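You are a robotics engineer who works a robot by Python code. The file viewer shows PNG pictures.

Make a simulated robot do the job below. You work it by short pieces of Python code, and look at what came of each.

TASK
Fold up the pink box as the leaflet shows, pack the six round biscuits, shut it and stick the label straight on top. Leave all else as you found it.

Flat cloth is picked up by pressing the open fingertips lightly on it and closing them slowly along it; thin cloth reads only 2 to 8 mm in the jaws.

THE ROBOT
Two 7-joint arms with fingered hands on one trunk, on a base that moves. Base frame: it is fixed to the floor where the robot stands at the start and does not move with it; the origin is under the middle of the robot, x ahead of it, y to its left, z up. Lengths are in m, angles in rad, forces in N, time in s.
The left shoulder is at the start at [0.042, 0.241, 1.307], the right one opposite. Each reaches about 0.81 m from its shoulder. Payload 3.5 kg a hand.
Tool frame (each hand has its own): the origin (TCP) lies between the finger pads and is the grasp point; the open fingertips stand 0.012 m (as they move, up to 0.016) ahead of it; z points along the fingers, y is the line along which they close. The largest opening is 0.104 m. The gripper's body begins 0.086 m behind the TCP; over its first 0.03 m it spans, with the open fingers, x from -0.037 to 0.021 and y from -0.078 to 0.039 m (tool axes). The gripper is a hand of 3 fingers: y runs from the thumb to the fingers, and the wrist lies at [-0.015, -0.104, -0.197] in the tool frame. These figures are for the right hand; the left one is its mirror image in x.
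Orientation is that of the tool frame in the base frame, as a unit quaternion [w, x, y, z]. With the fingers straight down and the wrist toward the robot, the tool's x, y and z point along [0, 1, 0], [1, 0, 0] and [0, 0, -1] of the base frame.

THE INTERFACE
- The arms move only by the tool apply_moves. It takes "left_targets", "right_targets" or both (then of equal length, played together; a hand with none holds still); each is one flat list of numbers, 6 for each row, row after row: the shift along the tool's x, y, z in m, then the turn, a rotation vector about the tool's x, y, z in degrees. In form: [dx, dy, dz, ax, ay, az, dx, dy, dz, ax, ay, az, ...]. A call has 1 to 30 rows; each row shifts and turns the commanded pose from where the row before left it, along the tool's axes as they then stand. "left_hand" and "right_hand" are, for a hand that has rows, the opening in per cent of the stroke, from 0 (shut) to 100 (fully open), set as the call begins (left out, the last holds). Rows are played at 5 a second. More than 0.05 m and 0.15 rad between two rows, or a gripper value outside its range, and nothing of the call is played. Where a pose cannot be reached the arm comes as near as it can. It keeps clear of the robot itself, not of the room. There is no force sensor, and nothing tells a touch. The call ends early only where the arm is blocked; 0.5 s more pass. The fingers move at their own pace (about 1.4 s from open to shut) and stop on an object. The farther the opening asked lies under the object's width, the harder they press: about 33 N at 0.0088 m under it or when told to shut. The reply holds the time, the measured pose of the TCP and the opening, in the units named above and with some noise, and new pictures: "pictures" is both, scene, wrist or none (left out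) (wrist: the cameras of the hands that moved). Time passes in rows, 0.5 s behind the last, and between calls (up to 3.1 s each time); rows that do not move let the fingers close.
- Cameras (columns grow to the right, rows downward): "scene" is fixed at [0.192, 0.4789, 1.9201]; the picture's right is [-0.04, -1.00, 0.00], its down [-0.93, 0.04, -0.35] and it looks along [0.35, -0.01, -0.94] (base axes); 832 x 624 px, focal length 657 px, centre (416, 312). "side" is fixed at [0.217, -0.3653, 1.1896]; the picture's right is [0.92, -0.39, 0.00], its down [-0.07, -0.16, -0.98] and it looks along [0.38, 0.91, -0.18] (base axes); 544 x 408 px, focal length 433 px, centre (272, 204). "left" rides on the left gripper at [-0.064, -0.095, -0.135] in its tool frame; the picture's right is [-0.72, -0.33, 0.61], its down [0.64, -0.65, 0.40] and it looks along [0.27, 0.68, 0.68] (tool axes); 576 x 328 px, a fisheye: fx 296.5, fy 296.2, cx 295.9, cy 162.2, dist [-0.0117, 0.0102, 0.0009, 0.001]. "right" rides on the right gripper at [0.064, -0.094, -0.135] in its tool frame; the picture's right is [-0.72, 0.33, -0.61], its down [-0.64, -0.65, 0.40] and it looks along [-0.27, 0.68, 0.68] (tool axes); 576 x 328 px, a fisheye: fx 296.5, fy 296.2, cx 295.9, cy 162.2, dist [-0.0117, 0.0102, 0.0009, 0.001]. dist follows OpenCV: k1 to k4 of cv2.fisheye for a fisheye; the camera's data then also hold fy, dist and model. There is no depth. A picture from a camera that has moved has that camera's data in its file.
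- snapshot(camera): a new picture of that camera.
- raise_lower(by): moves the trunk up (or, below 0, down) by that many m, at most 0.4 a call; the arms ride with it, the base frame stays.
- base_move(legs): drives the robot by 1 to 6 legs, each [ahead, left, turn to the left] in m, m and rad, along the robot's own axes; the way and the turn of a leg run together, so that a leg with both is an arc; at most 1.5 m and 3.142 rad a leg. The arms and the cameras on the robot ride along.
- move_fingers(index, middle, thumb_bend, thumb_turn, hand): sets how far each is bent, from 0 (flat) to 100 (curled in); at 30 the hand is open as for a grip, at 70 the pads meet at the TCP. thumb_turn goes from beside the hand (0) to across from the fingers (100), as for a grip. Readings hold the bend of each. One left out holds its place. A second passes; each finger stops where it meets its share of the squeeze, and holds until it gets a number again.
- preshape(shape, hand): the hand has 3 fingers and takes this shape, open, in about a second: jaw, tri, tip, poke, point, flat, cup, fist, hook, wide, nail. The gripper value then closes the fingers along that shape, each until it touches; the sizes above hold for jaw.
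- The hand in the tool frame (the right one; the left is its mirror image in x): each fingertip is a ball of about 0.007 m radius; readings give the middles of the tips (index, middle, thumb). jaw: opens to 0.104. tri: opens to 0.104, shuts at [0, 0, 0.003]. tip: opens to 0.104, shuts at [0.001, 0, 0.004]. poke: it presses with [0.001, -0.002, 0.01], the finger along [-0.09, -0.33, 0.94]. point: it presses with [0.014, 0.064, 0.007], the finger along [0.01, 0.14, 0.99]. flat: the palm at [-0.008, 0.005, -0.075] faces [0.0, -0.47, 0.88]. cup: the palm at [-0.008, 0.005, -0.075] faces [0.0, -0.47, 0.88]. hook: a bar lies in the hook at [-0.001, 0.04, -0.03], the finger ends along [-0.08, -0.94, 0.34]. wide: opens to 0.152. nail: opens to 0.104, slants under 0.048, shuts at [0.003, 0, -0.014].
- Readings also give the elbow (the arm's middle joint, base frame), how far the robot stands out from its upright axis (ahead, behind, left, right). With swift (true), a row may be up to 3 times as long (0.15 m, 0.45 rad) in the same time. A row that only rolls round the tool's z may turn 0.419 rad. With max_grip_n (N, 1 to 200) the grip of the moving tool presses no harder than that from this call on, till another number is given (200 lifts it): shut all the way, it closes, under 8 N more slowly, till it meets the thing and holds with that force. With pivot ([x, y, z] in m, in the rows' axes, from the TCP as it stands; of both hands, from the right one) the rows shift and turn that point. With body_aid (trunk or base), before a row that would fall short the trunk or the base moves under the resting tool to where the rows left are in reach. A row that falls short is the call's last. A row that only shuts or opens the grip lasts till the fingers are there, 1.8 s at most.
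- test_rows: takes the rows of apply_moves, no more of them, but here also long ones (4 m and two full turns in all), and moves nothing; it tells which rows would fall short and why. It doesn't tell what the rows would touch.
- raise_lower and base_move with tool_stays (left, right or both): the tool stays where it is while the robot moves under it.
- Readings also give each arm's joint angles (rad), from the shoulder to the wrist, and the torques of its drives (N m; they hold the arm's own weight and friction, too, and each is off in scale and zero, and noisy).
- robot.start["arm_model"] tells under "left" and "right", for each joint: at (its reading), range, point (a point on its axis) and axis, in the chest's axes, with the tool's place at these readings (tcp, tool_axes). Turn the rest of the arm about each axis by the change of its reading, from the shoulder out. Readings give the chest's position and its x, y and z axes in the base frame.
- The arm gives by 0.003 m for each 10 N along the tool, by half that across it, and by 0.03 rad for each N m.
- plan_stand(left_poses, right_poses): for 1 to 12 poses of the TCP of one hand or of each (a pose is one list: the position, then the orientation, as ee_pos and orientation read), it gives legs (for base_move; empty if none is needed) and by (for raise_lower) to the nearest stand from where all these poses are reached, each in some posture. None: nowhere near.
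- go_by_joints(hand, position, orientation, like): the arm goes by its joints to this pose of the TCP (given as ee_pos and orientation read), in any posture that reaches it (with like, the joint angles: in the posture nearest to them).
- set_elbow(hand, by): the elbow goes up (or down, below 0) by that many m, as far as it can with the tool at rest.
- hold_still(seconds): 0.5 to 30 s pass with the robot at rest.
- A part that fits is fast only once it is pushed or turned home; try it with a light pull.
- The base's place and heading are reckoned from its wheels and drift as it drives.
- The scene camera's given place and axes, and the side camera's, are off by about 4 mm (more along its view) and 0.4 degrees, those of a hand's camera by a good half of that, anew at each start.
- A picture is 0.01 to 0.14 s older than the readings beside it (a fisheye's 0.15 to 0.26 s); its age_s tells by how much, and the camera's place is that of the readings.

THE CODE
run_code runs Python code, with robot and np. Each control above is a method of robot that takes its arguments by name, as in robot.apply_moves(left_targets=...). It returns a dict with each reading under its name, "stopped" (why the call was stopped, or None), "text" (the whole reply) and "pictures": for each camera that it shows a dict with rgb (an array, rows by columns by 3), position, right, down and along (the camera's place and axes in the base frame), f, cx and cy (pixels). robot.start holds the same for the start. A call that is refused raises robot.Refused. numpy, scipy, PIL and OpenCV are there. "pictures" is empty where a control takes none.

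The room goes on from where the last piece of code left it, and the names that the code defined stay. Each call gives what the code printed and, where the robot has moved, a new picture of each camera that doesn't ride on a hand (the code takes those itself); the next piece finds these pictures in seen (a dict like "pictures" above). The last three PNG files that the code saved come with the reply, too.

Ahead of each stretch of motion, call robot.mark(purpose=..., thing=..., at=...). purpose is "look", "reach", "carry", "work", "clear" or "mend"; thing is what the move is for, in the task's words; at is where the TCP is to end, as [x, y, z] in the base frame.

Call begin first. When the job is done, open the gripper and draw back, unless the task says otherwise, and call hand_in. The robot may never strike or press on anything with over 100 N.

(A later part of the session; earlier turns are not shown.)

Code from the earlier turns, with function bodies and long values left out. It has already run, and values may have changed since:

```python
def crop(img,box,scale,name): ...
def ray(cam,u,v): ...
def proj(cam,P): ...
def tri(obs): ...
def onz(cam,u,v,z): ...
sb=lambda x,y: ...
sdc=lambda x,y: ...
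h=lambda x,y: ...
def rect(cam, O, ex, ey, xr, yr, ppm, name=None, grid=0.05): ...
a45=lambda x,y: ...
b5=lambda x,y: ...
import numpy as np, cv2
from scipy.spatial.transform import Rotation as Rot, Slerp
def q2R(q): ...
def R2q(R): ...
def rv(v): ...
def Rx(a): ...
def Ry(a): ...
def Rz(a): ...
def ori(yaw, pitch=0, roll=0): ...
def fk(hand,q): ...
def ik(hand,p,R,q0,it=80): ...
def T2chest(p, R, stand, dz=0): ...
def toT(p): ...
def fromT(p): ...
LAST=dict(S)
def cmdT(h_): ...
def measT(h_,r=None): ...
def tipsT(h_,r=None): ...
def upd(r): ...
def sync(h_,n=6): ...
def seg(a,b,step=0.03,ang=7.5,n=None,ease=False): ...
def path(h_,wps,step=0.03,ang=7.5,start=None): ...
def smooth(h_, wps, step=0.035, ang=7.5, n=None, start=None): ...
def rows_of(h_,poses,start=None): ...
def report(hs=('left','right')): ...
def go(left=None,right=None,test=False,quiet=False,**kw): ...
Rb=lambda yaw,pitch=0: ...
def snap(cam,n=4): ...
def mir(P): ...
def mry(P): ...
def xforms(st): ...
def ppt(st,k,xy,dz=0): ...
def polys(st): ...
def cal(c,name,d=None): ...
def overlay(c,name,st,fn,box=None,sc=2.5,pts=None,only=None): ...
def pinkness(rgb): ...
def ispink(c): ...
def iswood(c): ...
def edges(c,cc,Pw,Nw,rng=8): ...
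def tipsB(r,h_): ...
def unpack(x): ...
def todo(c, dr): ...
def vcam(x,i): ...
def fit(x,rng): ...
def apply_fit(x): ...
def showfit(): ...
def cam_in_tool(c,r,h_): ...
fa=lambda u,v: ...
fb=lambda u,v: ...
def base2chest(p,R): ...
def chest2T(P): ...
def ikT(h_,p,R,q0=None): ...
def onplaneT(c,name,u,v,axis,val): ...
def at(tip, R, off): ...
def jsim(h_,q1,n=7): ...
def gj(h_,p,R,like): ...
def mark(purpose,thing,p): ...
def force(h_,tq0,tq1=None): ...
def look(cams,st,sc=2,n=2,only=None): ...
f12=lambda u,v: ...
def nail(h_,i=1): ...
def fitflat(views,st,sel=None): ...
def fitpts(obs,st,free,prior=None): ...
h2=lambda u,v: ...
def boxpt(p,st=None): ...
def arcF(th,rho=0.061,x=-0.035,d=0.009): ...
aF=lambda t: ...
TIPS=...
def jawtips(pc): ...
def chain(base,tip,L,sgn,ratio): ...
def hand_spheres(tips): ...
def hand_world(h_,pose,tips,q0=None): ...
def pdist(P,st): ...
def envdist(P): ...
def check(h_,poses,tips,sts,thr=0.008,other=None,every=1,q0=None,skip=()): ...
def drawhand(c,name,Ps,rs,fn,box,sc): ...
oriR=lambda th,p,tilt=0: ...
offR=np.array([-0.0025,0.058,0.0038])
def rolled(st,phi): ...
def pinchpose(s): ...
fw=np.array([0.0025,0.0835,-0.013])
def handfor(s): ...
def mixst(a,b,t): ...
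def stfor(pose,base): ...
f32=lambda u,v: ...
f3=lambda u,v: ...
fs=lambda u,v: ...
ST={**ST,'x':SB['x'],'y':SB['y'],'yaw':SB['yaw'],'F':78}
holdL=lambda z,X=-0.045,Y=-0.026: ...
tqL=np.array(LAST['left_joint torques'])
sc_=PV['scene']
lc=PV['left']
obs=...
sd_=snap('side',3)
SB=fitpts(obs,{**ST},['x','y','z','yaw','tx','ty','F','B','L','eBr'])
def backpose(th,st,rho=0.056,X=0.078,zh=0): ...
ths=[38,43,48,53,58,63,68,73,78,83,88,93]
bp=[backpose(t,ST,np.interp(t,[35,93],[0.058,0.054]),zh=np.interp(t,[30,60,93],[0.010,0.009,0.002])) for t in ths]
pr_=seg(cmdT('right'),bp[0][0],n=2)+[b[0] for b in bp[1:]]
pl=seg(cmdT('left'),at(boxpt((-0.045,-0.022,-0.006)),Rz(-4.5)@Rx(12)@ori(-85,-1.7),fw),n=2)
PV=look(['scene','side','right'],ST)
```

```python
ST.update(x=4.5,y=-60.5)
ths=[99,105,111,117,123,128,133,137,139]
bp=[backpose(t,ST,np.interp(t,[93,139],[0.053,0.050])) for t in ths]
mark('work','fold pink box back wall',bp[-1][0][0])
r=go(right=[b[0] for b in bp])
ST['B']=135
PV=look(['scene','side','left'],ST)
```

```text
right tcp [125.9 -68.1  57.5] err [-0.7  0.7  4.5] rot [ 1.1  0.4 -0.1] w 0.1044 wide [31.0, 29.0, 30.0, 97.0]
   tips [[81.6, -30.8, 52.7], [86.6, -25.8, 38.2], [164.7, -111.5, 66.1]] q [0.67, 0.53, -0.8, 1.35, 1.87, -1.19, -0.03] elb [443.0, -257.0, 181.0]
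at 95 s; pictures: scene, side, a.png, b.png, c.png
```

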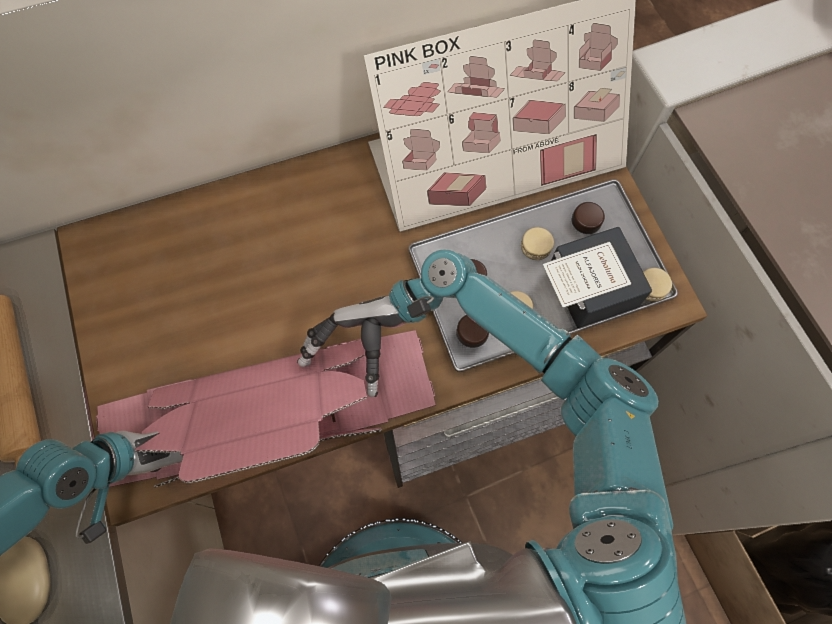

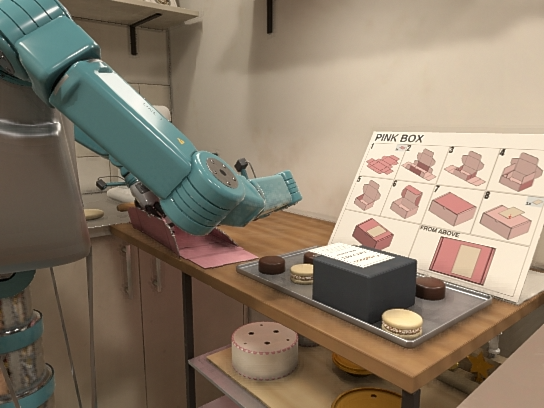

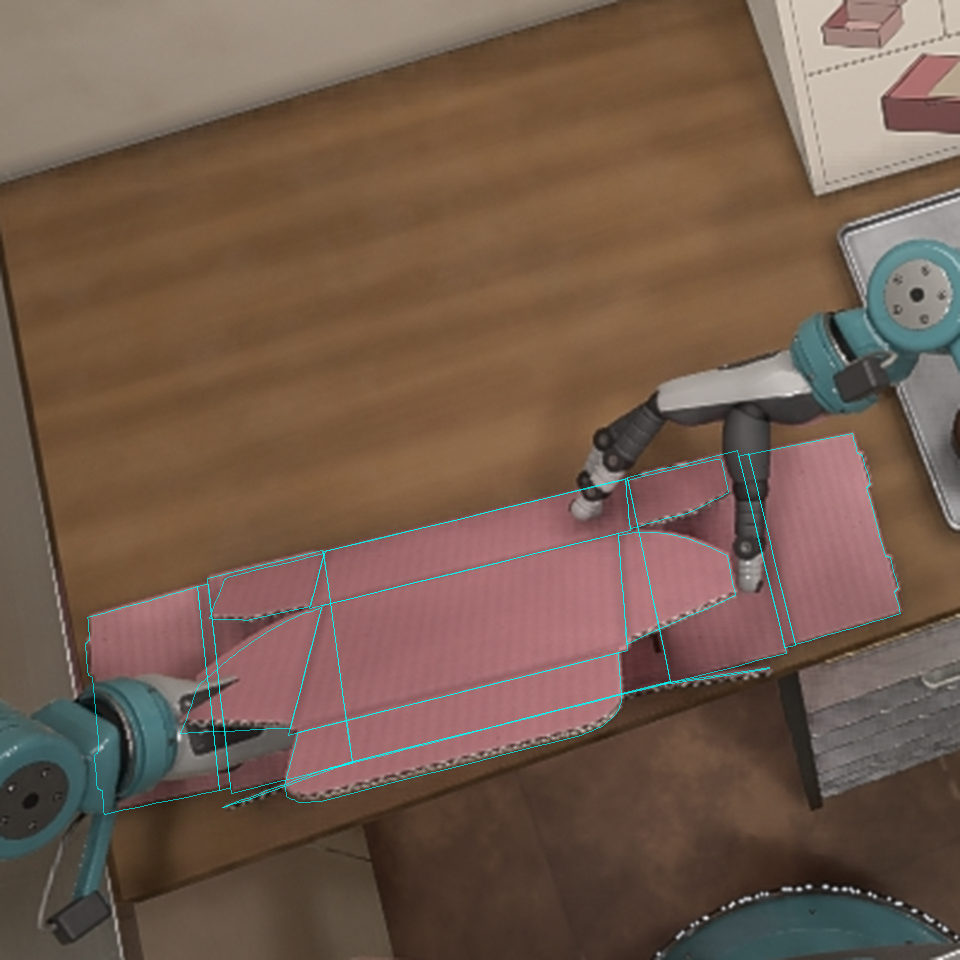

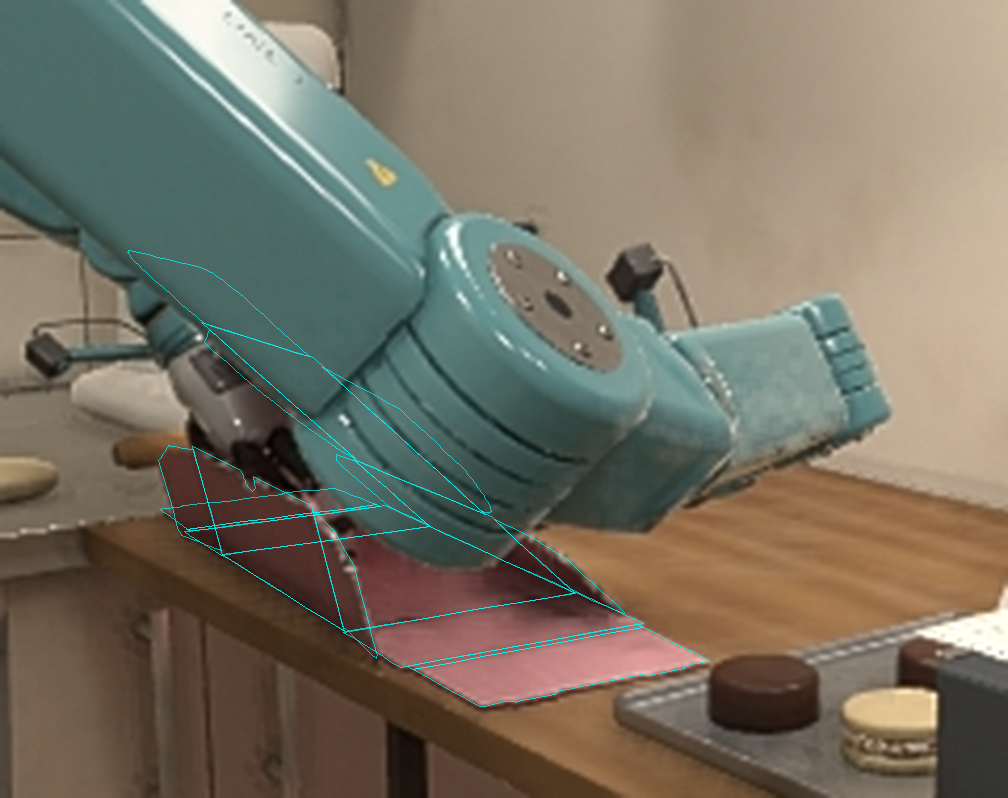

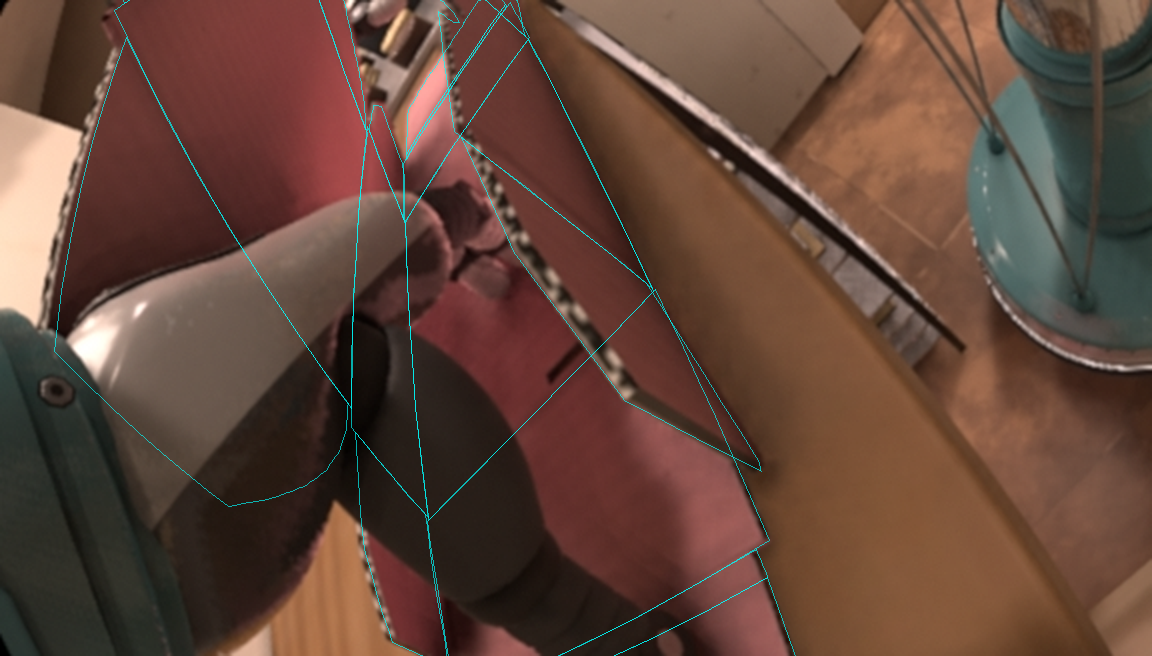

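```python
def relpose(th,thh,p,tl,X=78,rho=52):
    s={**ST,'B':th};return at(ppt(s,'B',(X,70+rho),-8.3),Rz(ST['yaw'])@oriR(thh,p,tl),offR),{**ST,'B':max(th,66)}
rel=[relpose(t,np.interp(t,[56,139],[80,105]),np.interp(t,[56,139],[150,145]),np.interp(t,[56,139],[22,24]),X=np.interp(t,[56,100,139],[84,78,78])) for t in (130,120,110,100,90,80,71,63,56)]
q=check('right',[a[0] for a in rel],TIPS['jaw'],[a[1] for a in rel],every=2)
fwR=np.array([-0.0025,0.0835,-0.013])
def earpose(k,beta,st,R,off,h=32,rho=53,extra=0,wall=None):
    s=dict(st);s[k]=beta;w='F' if k[1]=='F' else 'B'
    if wall is not None: s[w]=wall
    sx=1 if k[2]=='r' else -1;sy=-1 if w=='F' else 1
    Rk=xforms(s)[k][0];n=Rk[:,2];d=8.3+8.5*abs(n@R[:,0])+extra
    return at(ppt(s,k,(sx*(100.7+rho),sy*(70+h)),-d),R,off),s
SB0={**ST,'B':66}
RE=Rz(ST['yaw'])@ori(90,-15)
e0=earpose('eBr',-12,SB0,RE,fwR)[0]
tr=smooth('right',[at(ppt(SB0,'B',(135,112),-24),Rz(ST['yaw'])@oriR(125,170,15),0.5*(offR+fwR)),e0],start=rel[-1][0],ang=8)
print('transit',len(tr));q=check('right',tr,[np.array(TIPS['jaw'])+(np.array(TIPS['wide'])-TIPS['jaw'])*min(1,(i+1)/5) for i in range(len(tr))],SB0,q0=q,every=2)
be=[earpose('eBr',b,SB0,RE,fwR,wall=66-10*max(0,(b-100)/70)) for b in (0,20,40,60,80,100,120,140,155,168)]
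print('back ear');q=check('right',[a[0] for a in be],TIPS['wide'],[a[1] for a in be],q0=q,other=('left',cmdT('left'),TIPS['wide']))
SB1={**SB0,'eBr':86}
fe=[earpose('eFr',b,SB1,RE,fwR,wall=78-10*max(0,(b-100)/70)) for b in (-10,20,40,60,80,100,120,140,155,168)]
print('front ear');q=check('right',[a[0] for a in fe],TIPS['wide'],[a[1] for a in fe],q0=q,other=('left',cmdT('left'),TIPS['wide']))
```

```text
0   B/middle3 -4, eBr/middle2 7
2   B/middle3 -2
4   B/middle3 -0, L/index3 8
6 IKERR 0.016 [1.1, 0.1, -0.6, 0.1, 1.8, -1.7, -0.3] B/index3 -1, L/index3 7
8 IKERR 0.040 [1.1, 0.1, -0.6, 0.1, 1.7, -1.8, -0.2] B/index3 8, leaflet/wrist 7
transit 13
0 IKERR 0.041 [1.1, 0.1, -0.6, 0.1, 1.7, -1.8, -0.4] leaflet/wrist 6
2 IKERR 0.038 [1.2, 0.1, -0.7, 0.1, 1.6, -1.8, -0.6] 
4 IKERR 0.027 [1.2, 0.1, -0.7, 0.1, 1.6, -1.8, -0.9] 
6   
8   eBr/index2 7
10   eBr/index2 0
12  [1.1, 0.6, -1.3, 1.4, 1.4, -1.2, -0.8] eBr/index2 -6
back ear
0   eBr/index2 -9
1   eBr/index2 -9
2   eBr/index2 -8
3   eBr/index2 -5
4   eBr/index2 -2
5   eBr/middle3 1
6   eBr/middle3 1
7   eBr/middle3 1
8   eBr/middle3 1
9  [1.2, 0.5, -1.4, 1.5, 1.4, -1.2, -0.5] eBr/middle3 1
front ear
0   eFr/middle2 -9
1   eFr/middle2 -6
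2   eFr/middle2 -3
3   eFr/middle2 -1
4   eFr/middle2 0
5   eFr/index2 -1
6   eFr/index3 -0
7   eFr/index3 0
8   eFr/index3 0
9  [1.1, 0.6, -1.4, 2.0, 1.2, -1.2, -0.1] eFr/index3 1
at 95 s; pictures: none, as the robot has not moved
```

```python
rel=[relpose(t,np.interp(t,[56,139],[58,105]),np.interp(t,[56,100,139],[124,136,145]),np.interp(t,[56,139],[28,24]),X=np.interp(t,[56,100,139],[86,78,78]),rho=50) for t in (130,120,110,100,90,80,71,63,56)]
q=check('right',[a[0] for a in rel],TIPS['jaw'],[a[1] for a in rel],every=2)
Rm=Slerp([0,1],Rot.from_matrix([rel[-1][0][1],RE]))([0.3])[0].as_matrix()
tr=smooth('right',[at(ppt(SB0,'B',(150,114),-22),Rm,0.5*(offR+fwR)),e0],start=rel[-1][0],ang=8)
print('transit',len(tr));q=check('right',tr,[np.array(TIPS['jaw'])+(np.array(TIPS['wide'])-TIPS['jaw'])*min(1,(i+1)/5) for i in range(len(tr))],SB0,q0=q,every=1)
```

```text
0   B/middle3 -4, eBr/middle2 6
2   B/middle3 -3, eBr/middle2 6
4   B/middle3 -2, eBr/middle2 5
6   B/middle3 -1, eBr/middle3 4
8  [0.8, 0.3, -0.7, 0.9, 1.8, -1.4, 0.5] B/middle3 7
transit 15
0   
1   
2   
3   
4   
5   
6   
7   
8   
9   eBr/index2 8
10   eBr/index2 4
11   eBr/index2 0
12   eBr/index2 -3
13   eBr/index2 -5
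14  [1.1, 0.6, -1.3, 1.4, 1.5, -1.2, -0.8] eBr/index2 -6
at 95 s; pictures: none, as the robot has not moved
```

```python
mark('clear','pink box back wall',rel[-1][0][0])
r=go(right=[a[0] for a in rel],left=[cmdT('left')]*7+seg(cmdT('left'),(cmdT('left')[0]+[0.002,0,0.003],cmdT('left')[1]),n=2))
PV=look(['scene','side','right'],SB0)
```

```text
left tcp [-123.   -79.2   -7.1] err [2.5 0.  8.2] rot [ 0.4 -1.5 -0. ] w 0.1518 wide [14.0, 16.0, 0.0, 100.0]
   tips [[-41.1, -86.4, 6.3], [-40.8, -69.9, 9.1], [-206.9, -84.2, 6.4]] q [1.24, 1.03, -1.8, 1.9, 1.57, -0.48, -0.95] elb [-419.0, -265.0, 317.0]
right tcp [125.4   5.4  76.7] err [-1.7  0.8 -0.5] rot [ 0.2 -0.1  0.1] w 0.1036 wide [31.0, 30.0, 30.0, 97.0]
   tips [[94.7, 41.6, 43.2], [101.7, 34.0, 29.4], [149.3, -31.4, 115.9]] q [0.86, 0.4, -0.86, 0.93, 1.99, -1.31, 0.52] elb [401.0, -205.0, 211.0]
at 98 s; pictures: scene, side, a.png, b.png, c.png
```

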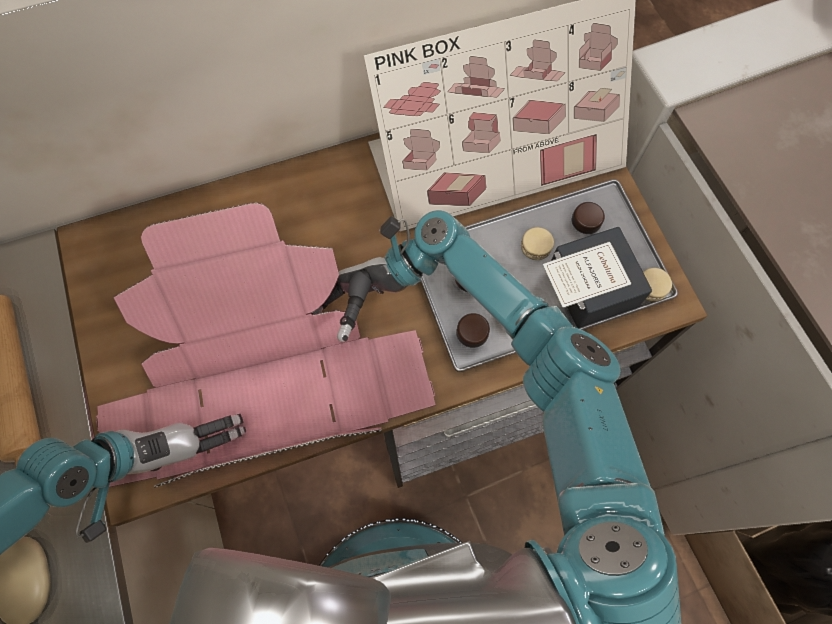

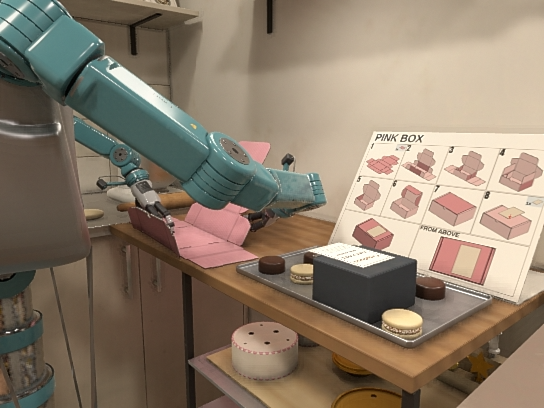

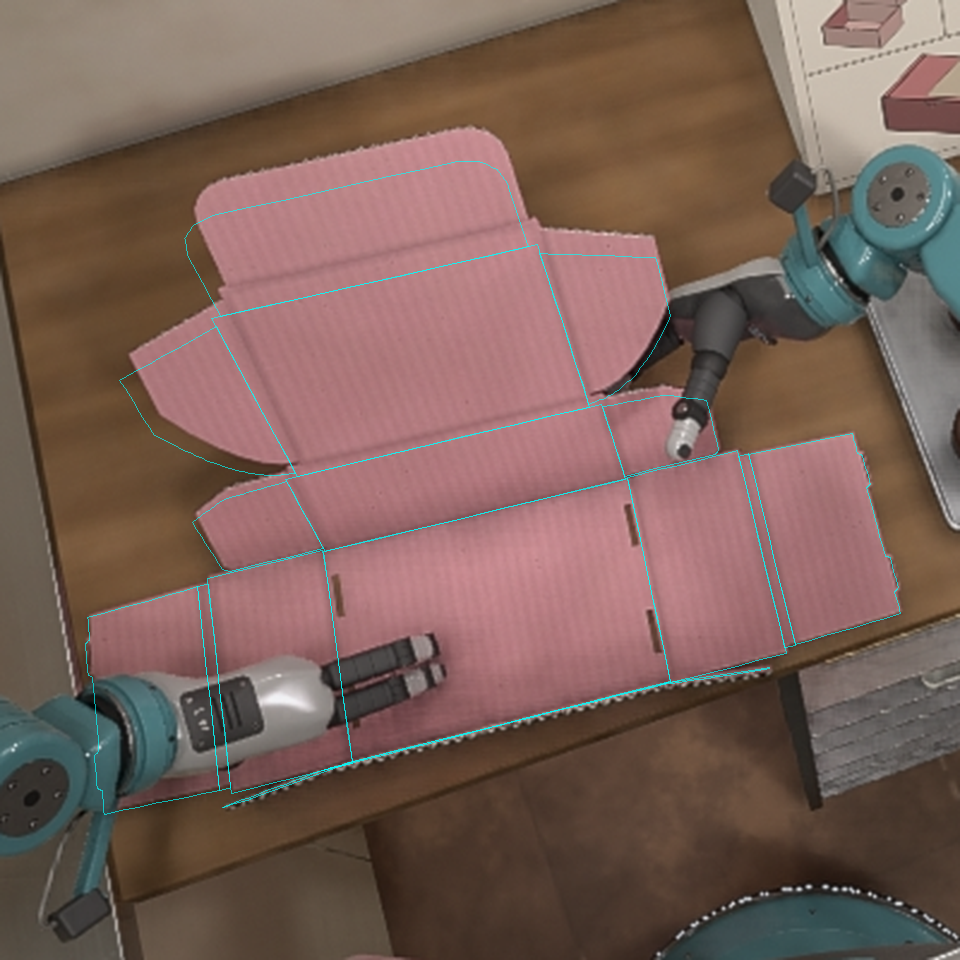

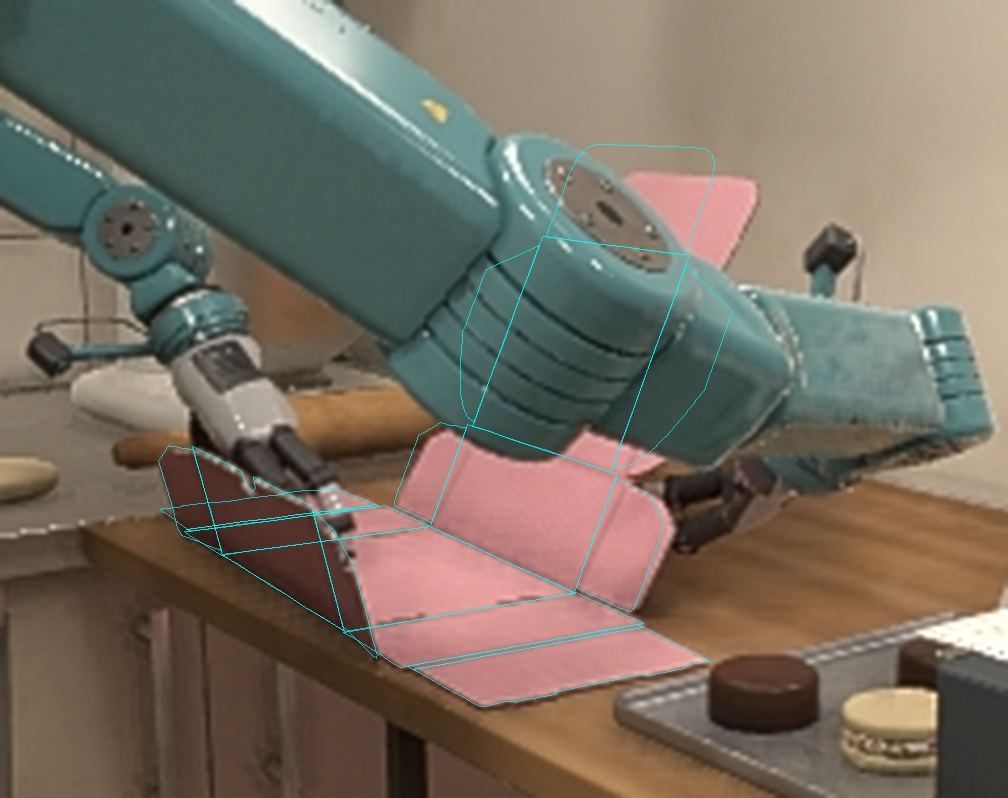

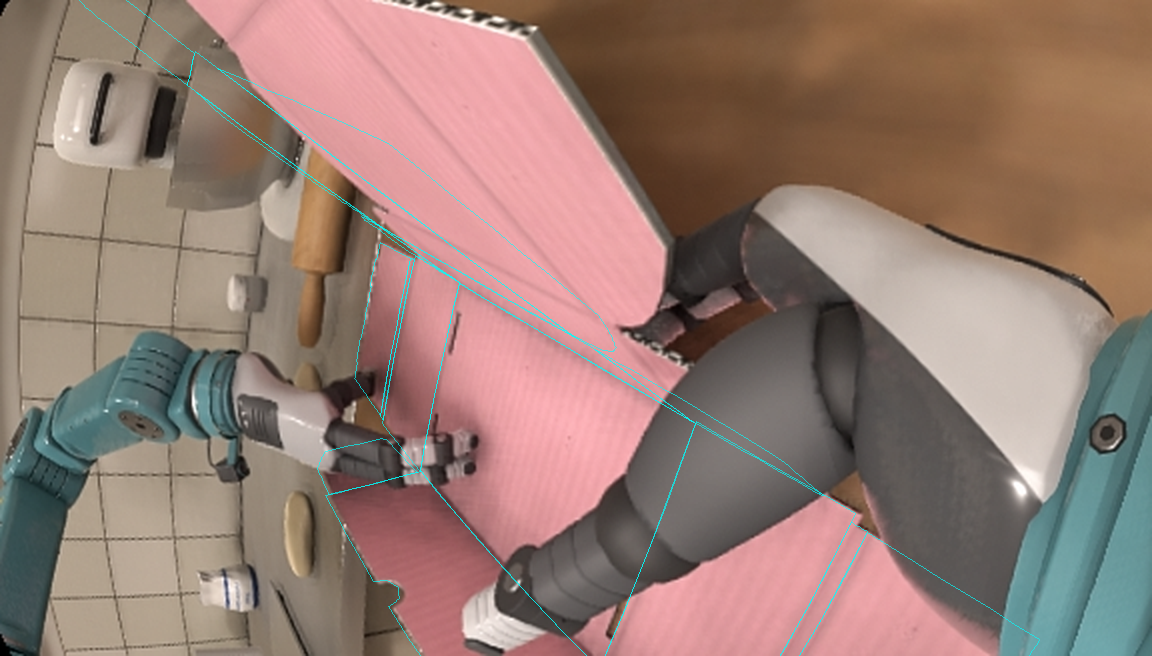

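```python
sc_=PV['scene'];rc=PV['right']
obs=[(sc_,'scene',k,xy,fs(*uv)) for k,xy,uv in [('L',(93,279),(536,218)),('L',(-93,279),(219,289)),('fr',(156.8,250),(655,237)),('fl',(-156.8,250),(130,355)),('eBl',(-165.7,124.7),(195,513)),('B',(-100.7,143),(287,466)),('B',(100.7,143),(604,394))]]
obs+=[(rc,'right',k,xy,h2(*uv)) for k,xy,uv in [('fr',(156.8,250),(535,30)),('fr',(156.8,203),(668,247))]]
SB=fitpts(obs,SB0,['B','L','fr','fl'])
Rb_,tb=xforms(SB)['B'];print('R tips in wall frame',((tipsT('right')-tb)@Rb_*1000).round(1))
check('right',[measT('right')],LAST['right_fingertips'],SB,thr=0.012);
```

```text
{'B': 67.9, 'L': -14.8, 'fr': -5.0, 'fl': -5.3} res [-0.6  0.8 -0.9  1.1 -1.8 -0.7 -0.8 -0.5 -1.2  4.8 -0.8  6.7 -0.7  5.4 -2.9 -8.6 -6.2 -0.6]
R tips in wall frame [[ 80.6 125.  -20.7]
 [ 88.3 109.6 -19.5]
 [141.6 166.9  69.5]]
0  [0.8, 0.3, -0.7, 0.9, 1.8, -1.4, 0.5] B/middle3 11
at 98 s; pictures: none, as the robot has not moved
```

```python
ST.update(B=66,L=-12,fr=-3,fl=-5);SB0=dict(ST)
mark('reach','pink box back right ear',e0[0])
r=go(right=tr,right_hand=100,quiet=True)
be=[earpose('eBr',b,SB0,RE,fwR,wall=66-10*max(0,(b-100)/70)) for b in (5,22,39,56,73,90,107,124,140,154,164,168)]
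mark('work','fold pink box back right ear',be[-1][0][0])
r=go(right=[a[0] for a in be])
PV=look(['scene','right'],be[-1][1])
```

```text
right tcp [144.8  -9.6  49.5] err [-0.9 -0.2 -0.5] rot [0.1 0.1 0.3] w 0.1519 wide [14.0, 16.0, 0.0, 100.0]
   tips [[60.2, -8.6, 42.7], [61.3, 8.5, 41.2], [220.3, -16.6, 85.4]] q [1.07, 0.44, -1.17, 1.52, 1.25, -1.34, -0.54] elb [410.0, -179.0, 252.0]
at 104 s; pictures: scene, side, a.png, b.png
```

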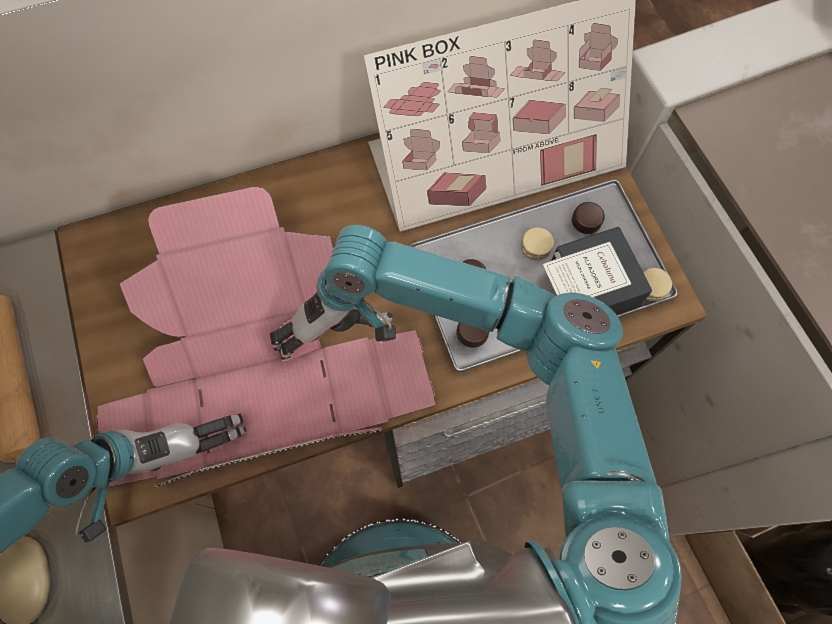

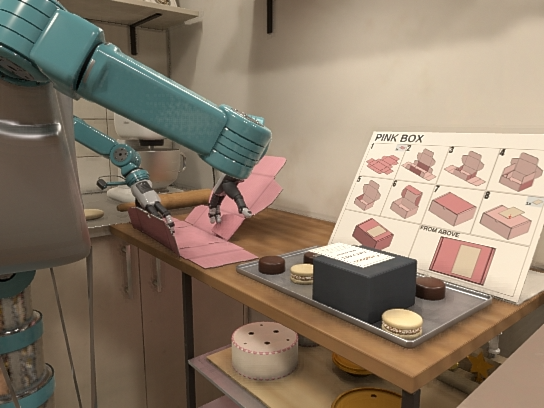

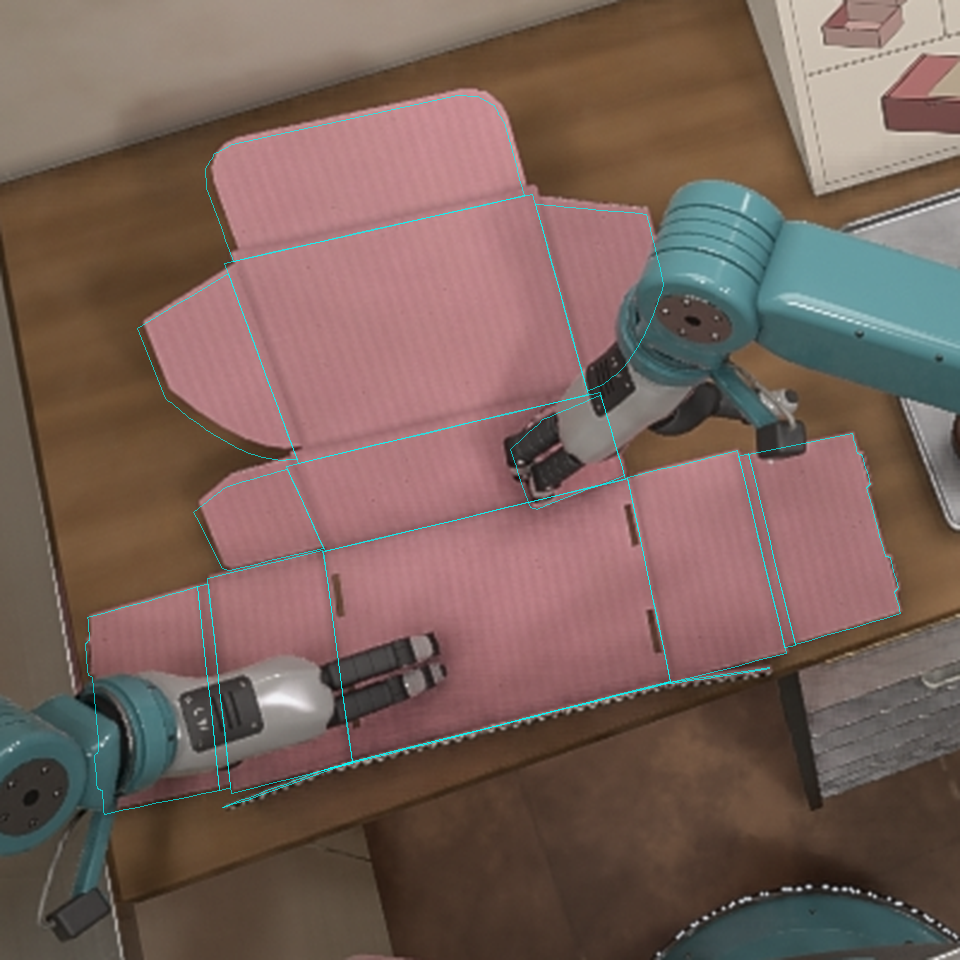

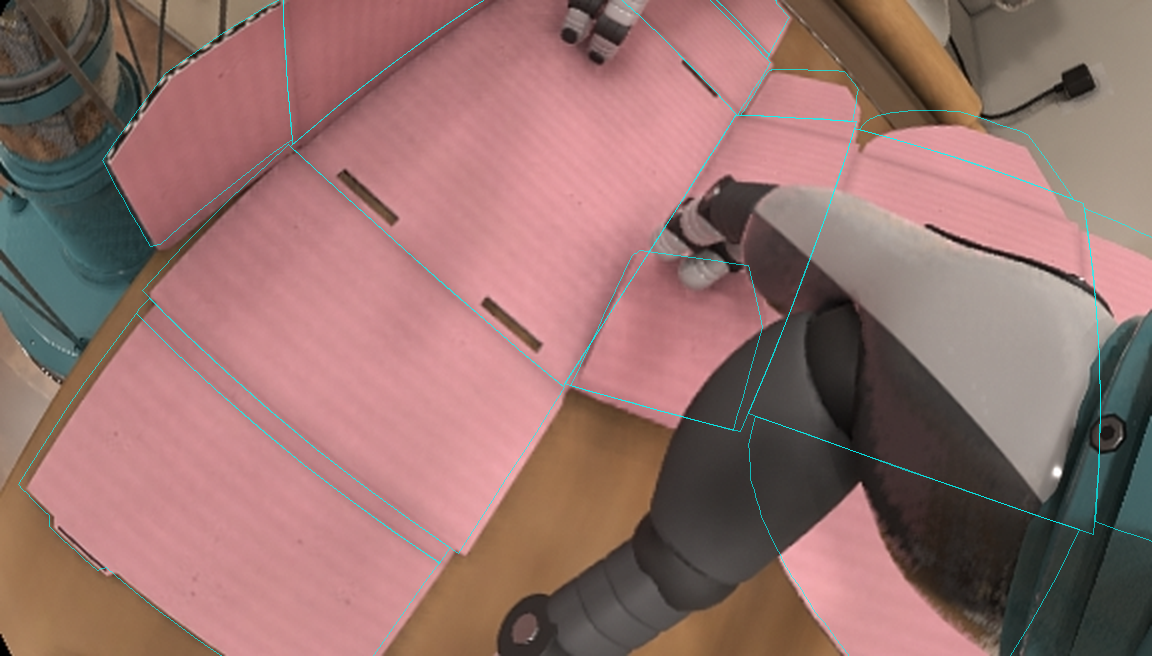

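```python
SB1={**SB0,'eBr':84}
bk=[earpose('eBr',b,SB0,RE,fwR,wall=66-10*max(0,(b-100)/70))[0] for b in (150,128,106,85)]
f0=earpose('eFr',-22,SB1,RE,fwR)[0]
tr=smooth('right',[at(boxpt((0.15,0.0,0.052)),RE,fwR),at(boxpt((0.19,-0.05,0.045)),RE,fwR),at(boxpt((0.185,-0.105,0.035)),RE,fwR),f0],start=bk[-1],step=0.03)
check('right',tr,TIPS['wide'],SB1)
mark('reach','pink box front right ear',f0[0])
r=go(right=bk+tr)
PV=look(['scene','right'],SB1)
```

```text
0   
1   
2   
3   
4   
5   
6   eFr/middle2 6
7  [0.9, 0.9, -1.3, 2.3, 1.1, -1.2, -0.2] eFr/middle1 2
right tcp [ 219.  -196.5   32.8] err [-2.1 -2.7 -0.3] rot [ 0.1 -0.   0. ] w 0.1516 wide [14.0, 16.0, 0.0, 100.0]
   tips [[134.4, -195.2, 25.9], [135.6, -178.0, 24.5], [294.4, -203.7, 68.9]] q [0.76, 0.93, -1.19, 2.33, 1.05, -1.27, -0.22] elb [530.0, -290.0, 244.0]
at 107 s; pictures: scene, side, a.png, b.png
```

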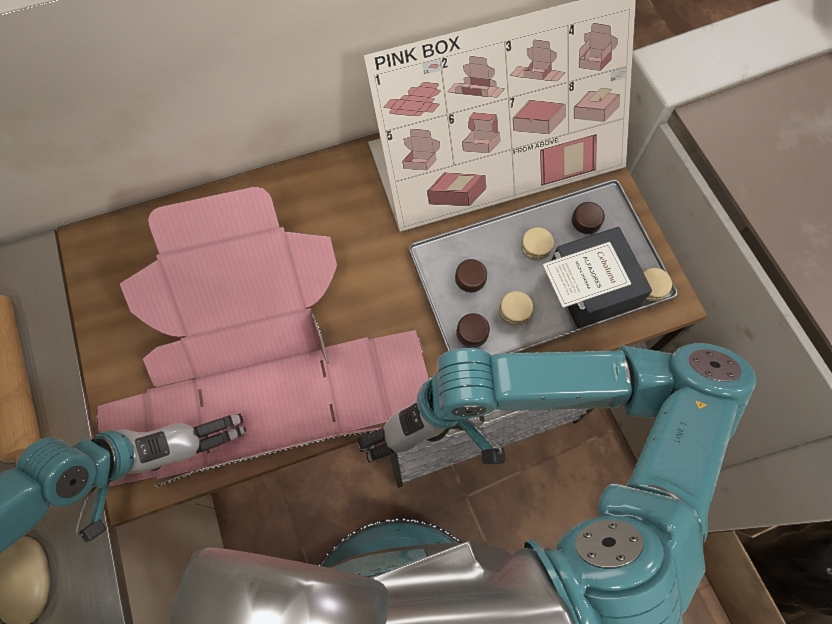

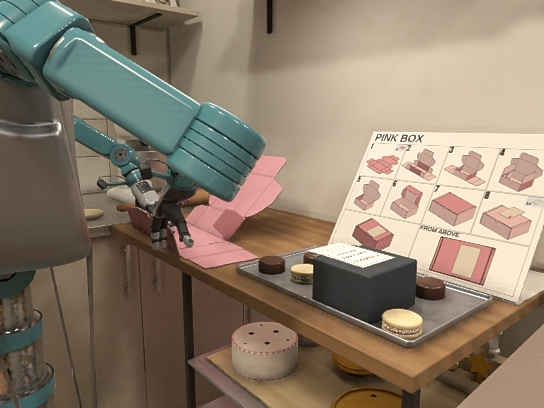

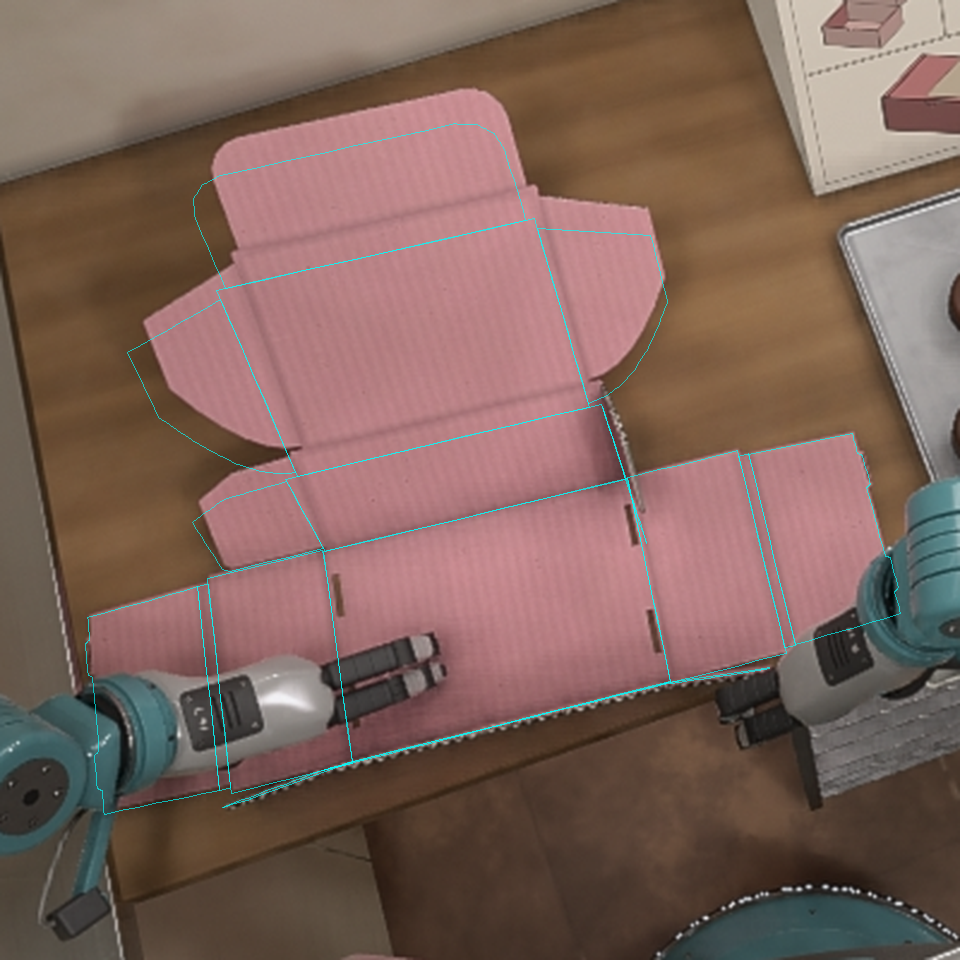

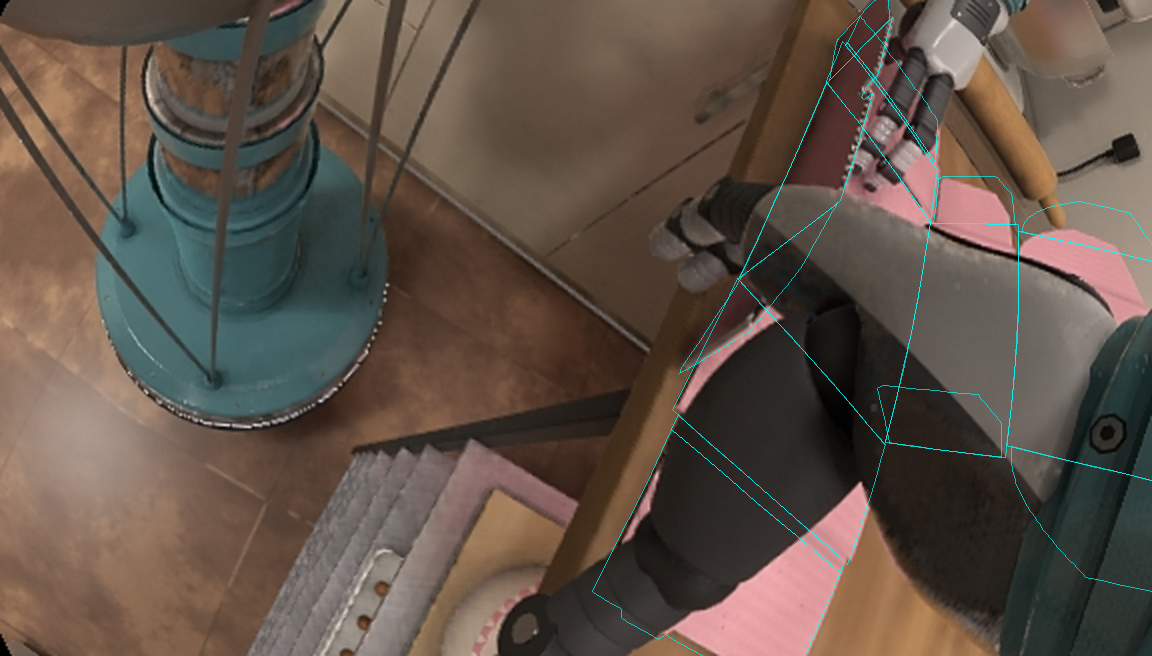

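```python
ST.update(B=50,L=-8,eBr=82);SB1=dict(ST)
fe=[earpose('eFr',b,SB1,RE,fwR,h=np.interp(b,[0,100],[30,18]),wall=76-9*max(0,(b-100)/70)) for b in (-5,12,29,46,63,80,97,114,131,146,158,166)]
check('right',[a[0] for a in fe],TIPS['wide'],[a[1] for a in fe],every=3,other=('left',cmdT('left'),TIPS['wide']))
mark('work','fold pink box front right ear',fe[-1][0][0])
r=go(right=[a[0] for a in fe])
c0=snap('scene',2);overlay(c0,'scene',fe[-1][1],'c.png',box=(160,330,400,500),sc=4)
bk=[earpose('eFr',b,SB1,RE,fwR,h=20,wall=72)[0] for b in (148,126,104,84,66)]
r=go(right=bk+seg(bk[-1],at(boxpt((0.14,-0.01,0.06)),RE,fwR),n=2))
ST.update(eFr=83,F=70)
PV=look(['scene','right'],ST)
```

```text
0   eFr/middle2 -9
3   eFr/middle2 -3
6   eFr/index2 -1
9   eFr/index3 0
11  [1.1, 0.6, -1.4, 2.0, 1.1, -1.2, -0.1] eFr/index3 1
right tcp [ 134.1 -126.8   35.3] err [-2.1 -0.8 -1.2] rot [0.2 0.  0.1] w 0.1521 wide [14.0, 15.0, 0.0, 100.0]
   tips [[50.7, -126.0, 29.2], [50.9, -108.0, 27.3], [209.6, -134.1, 71.2]] q [0.9, 0.57, -1.22, 2.0, 1.07, -1.36, -0.21] elb [443.0, -217.0, 222.0]
right tcp [224.2 -92.6  69.1] err [-2.3  0.7  0. ] rot [0.1 0.1 0.2] w 0.1521 wide [14.0, 15.0, 0.0, 100.0]
   tips [[140.4, -92.0, 62.8], [140.9, -74.0, 61.1], [299.7, -99.7, 105.0]] q [0.94, 0.8, -1.09, 2.0, 1.29, -1.36, -0.44] elb [506.0, -241.0, 259.0]
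at 112 s; pictures: scene, side, c.png, a.png, b.png
```

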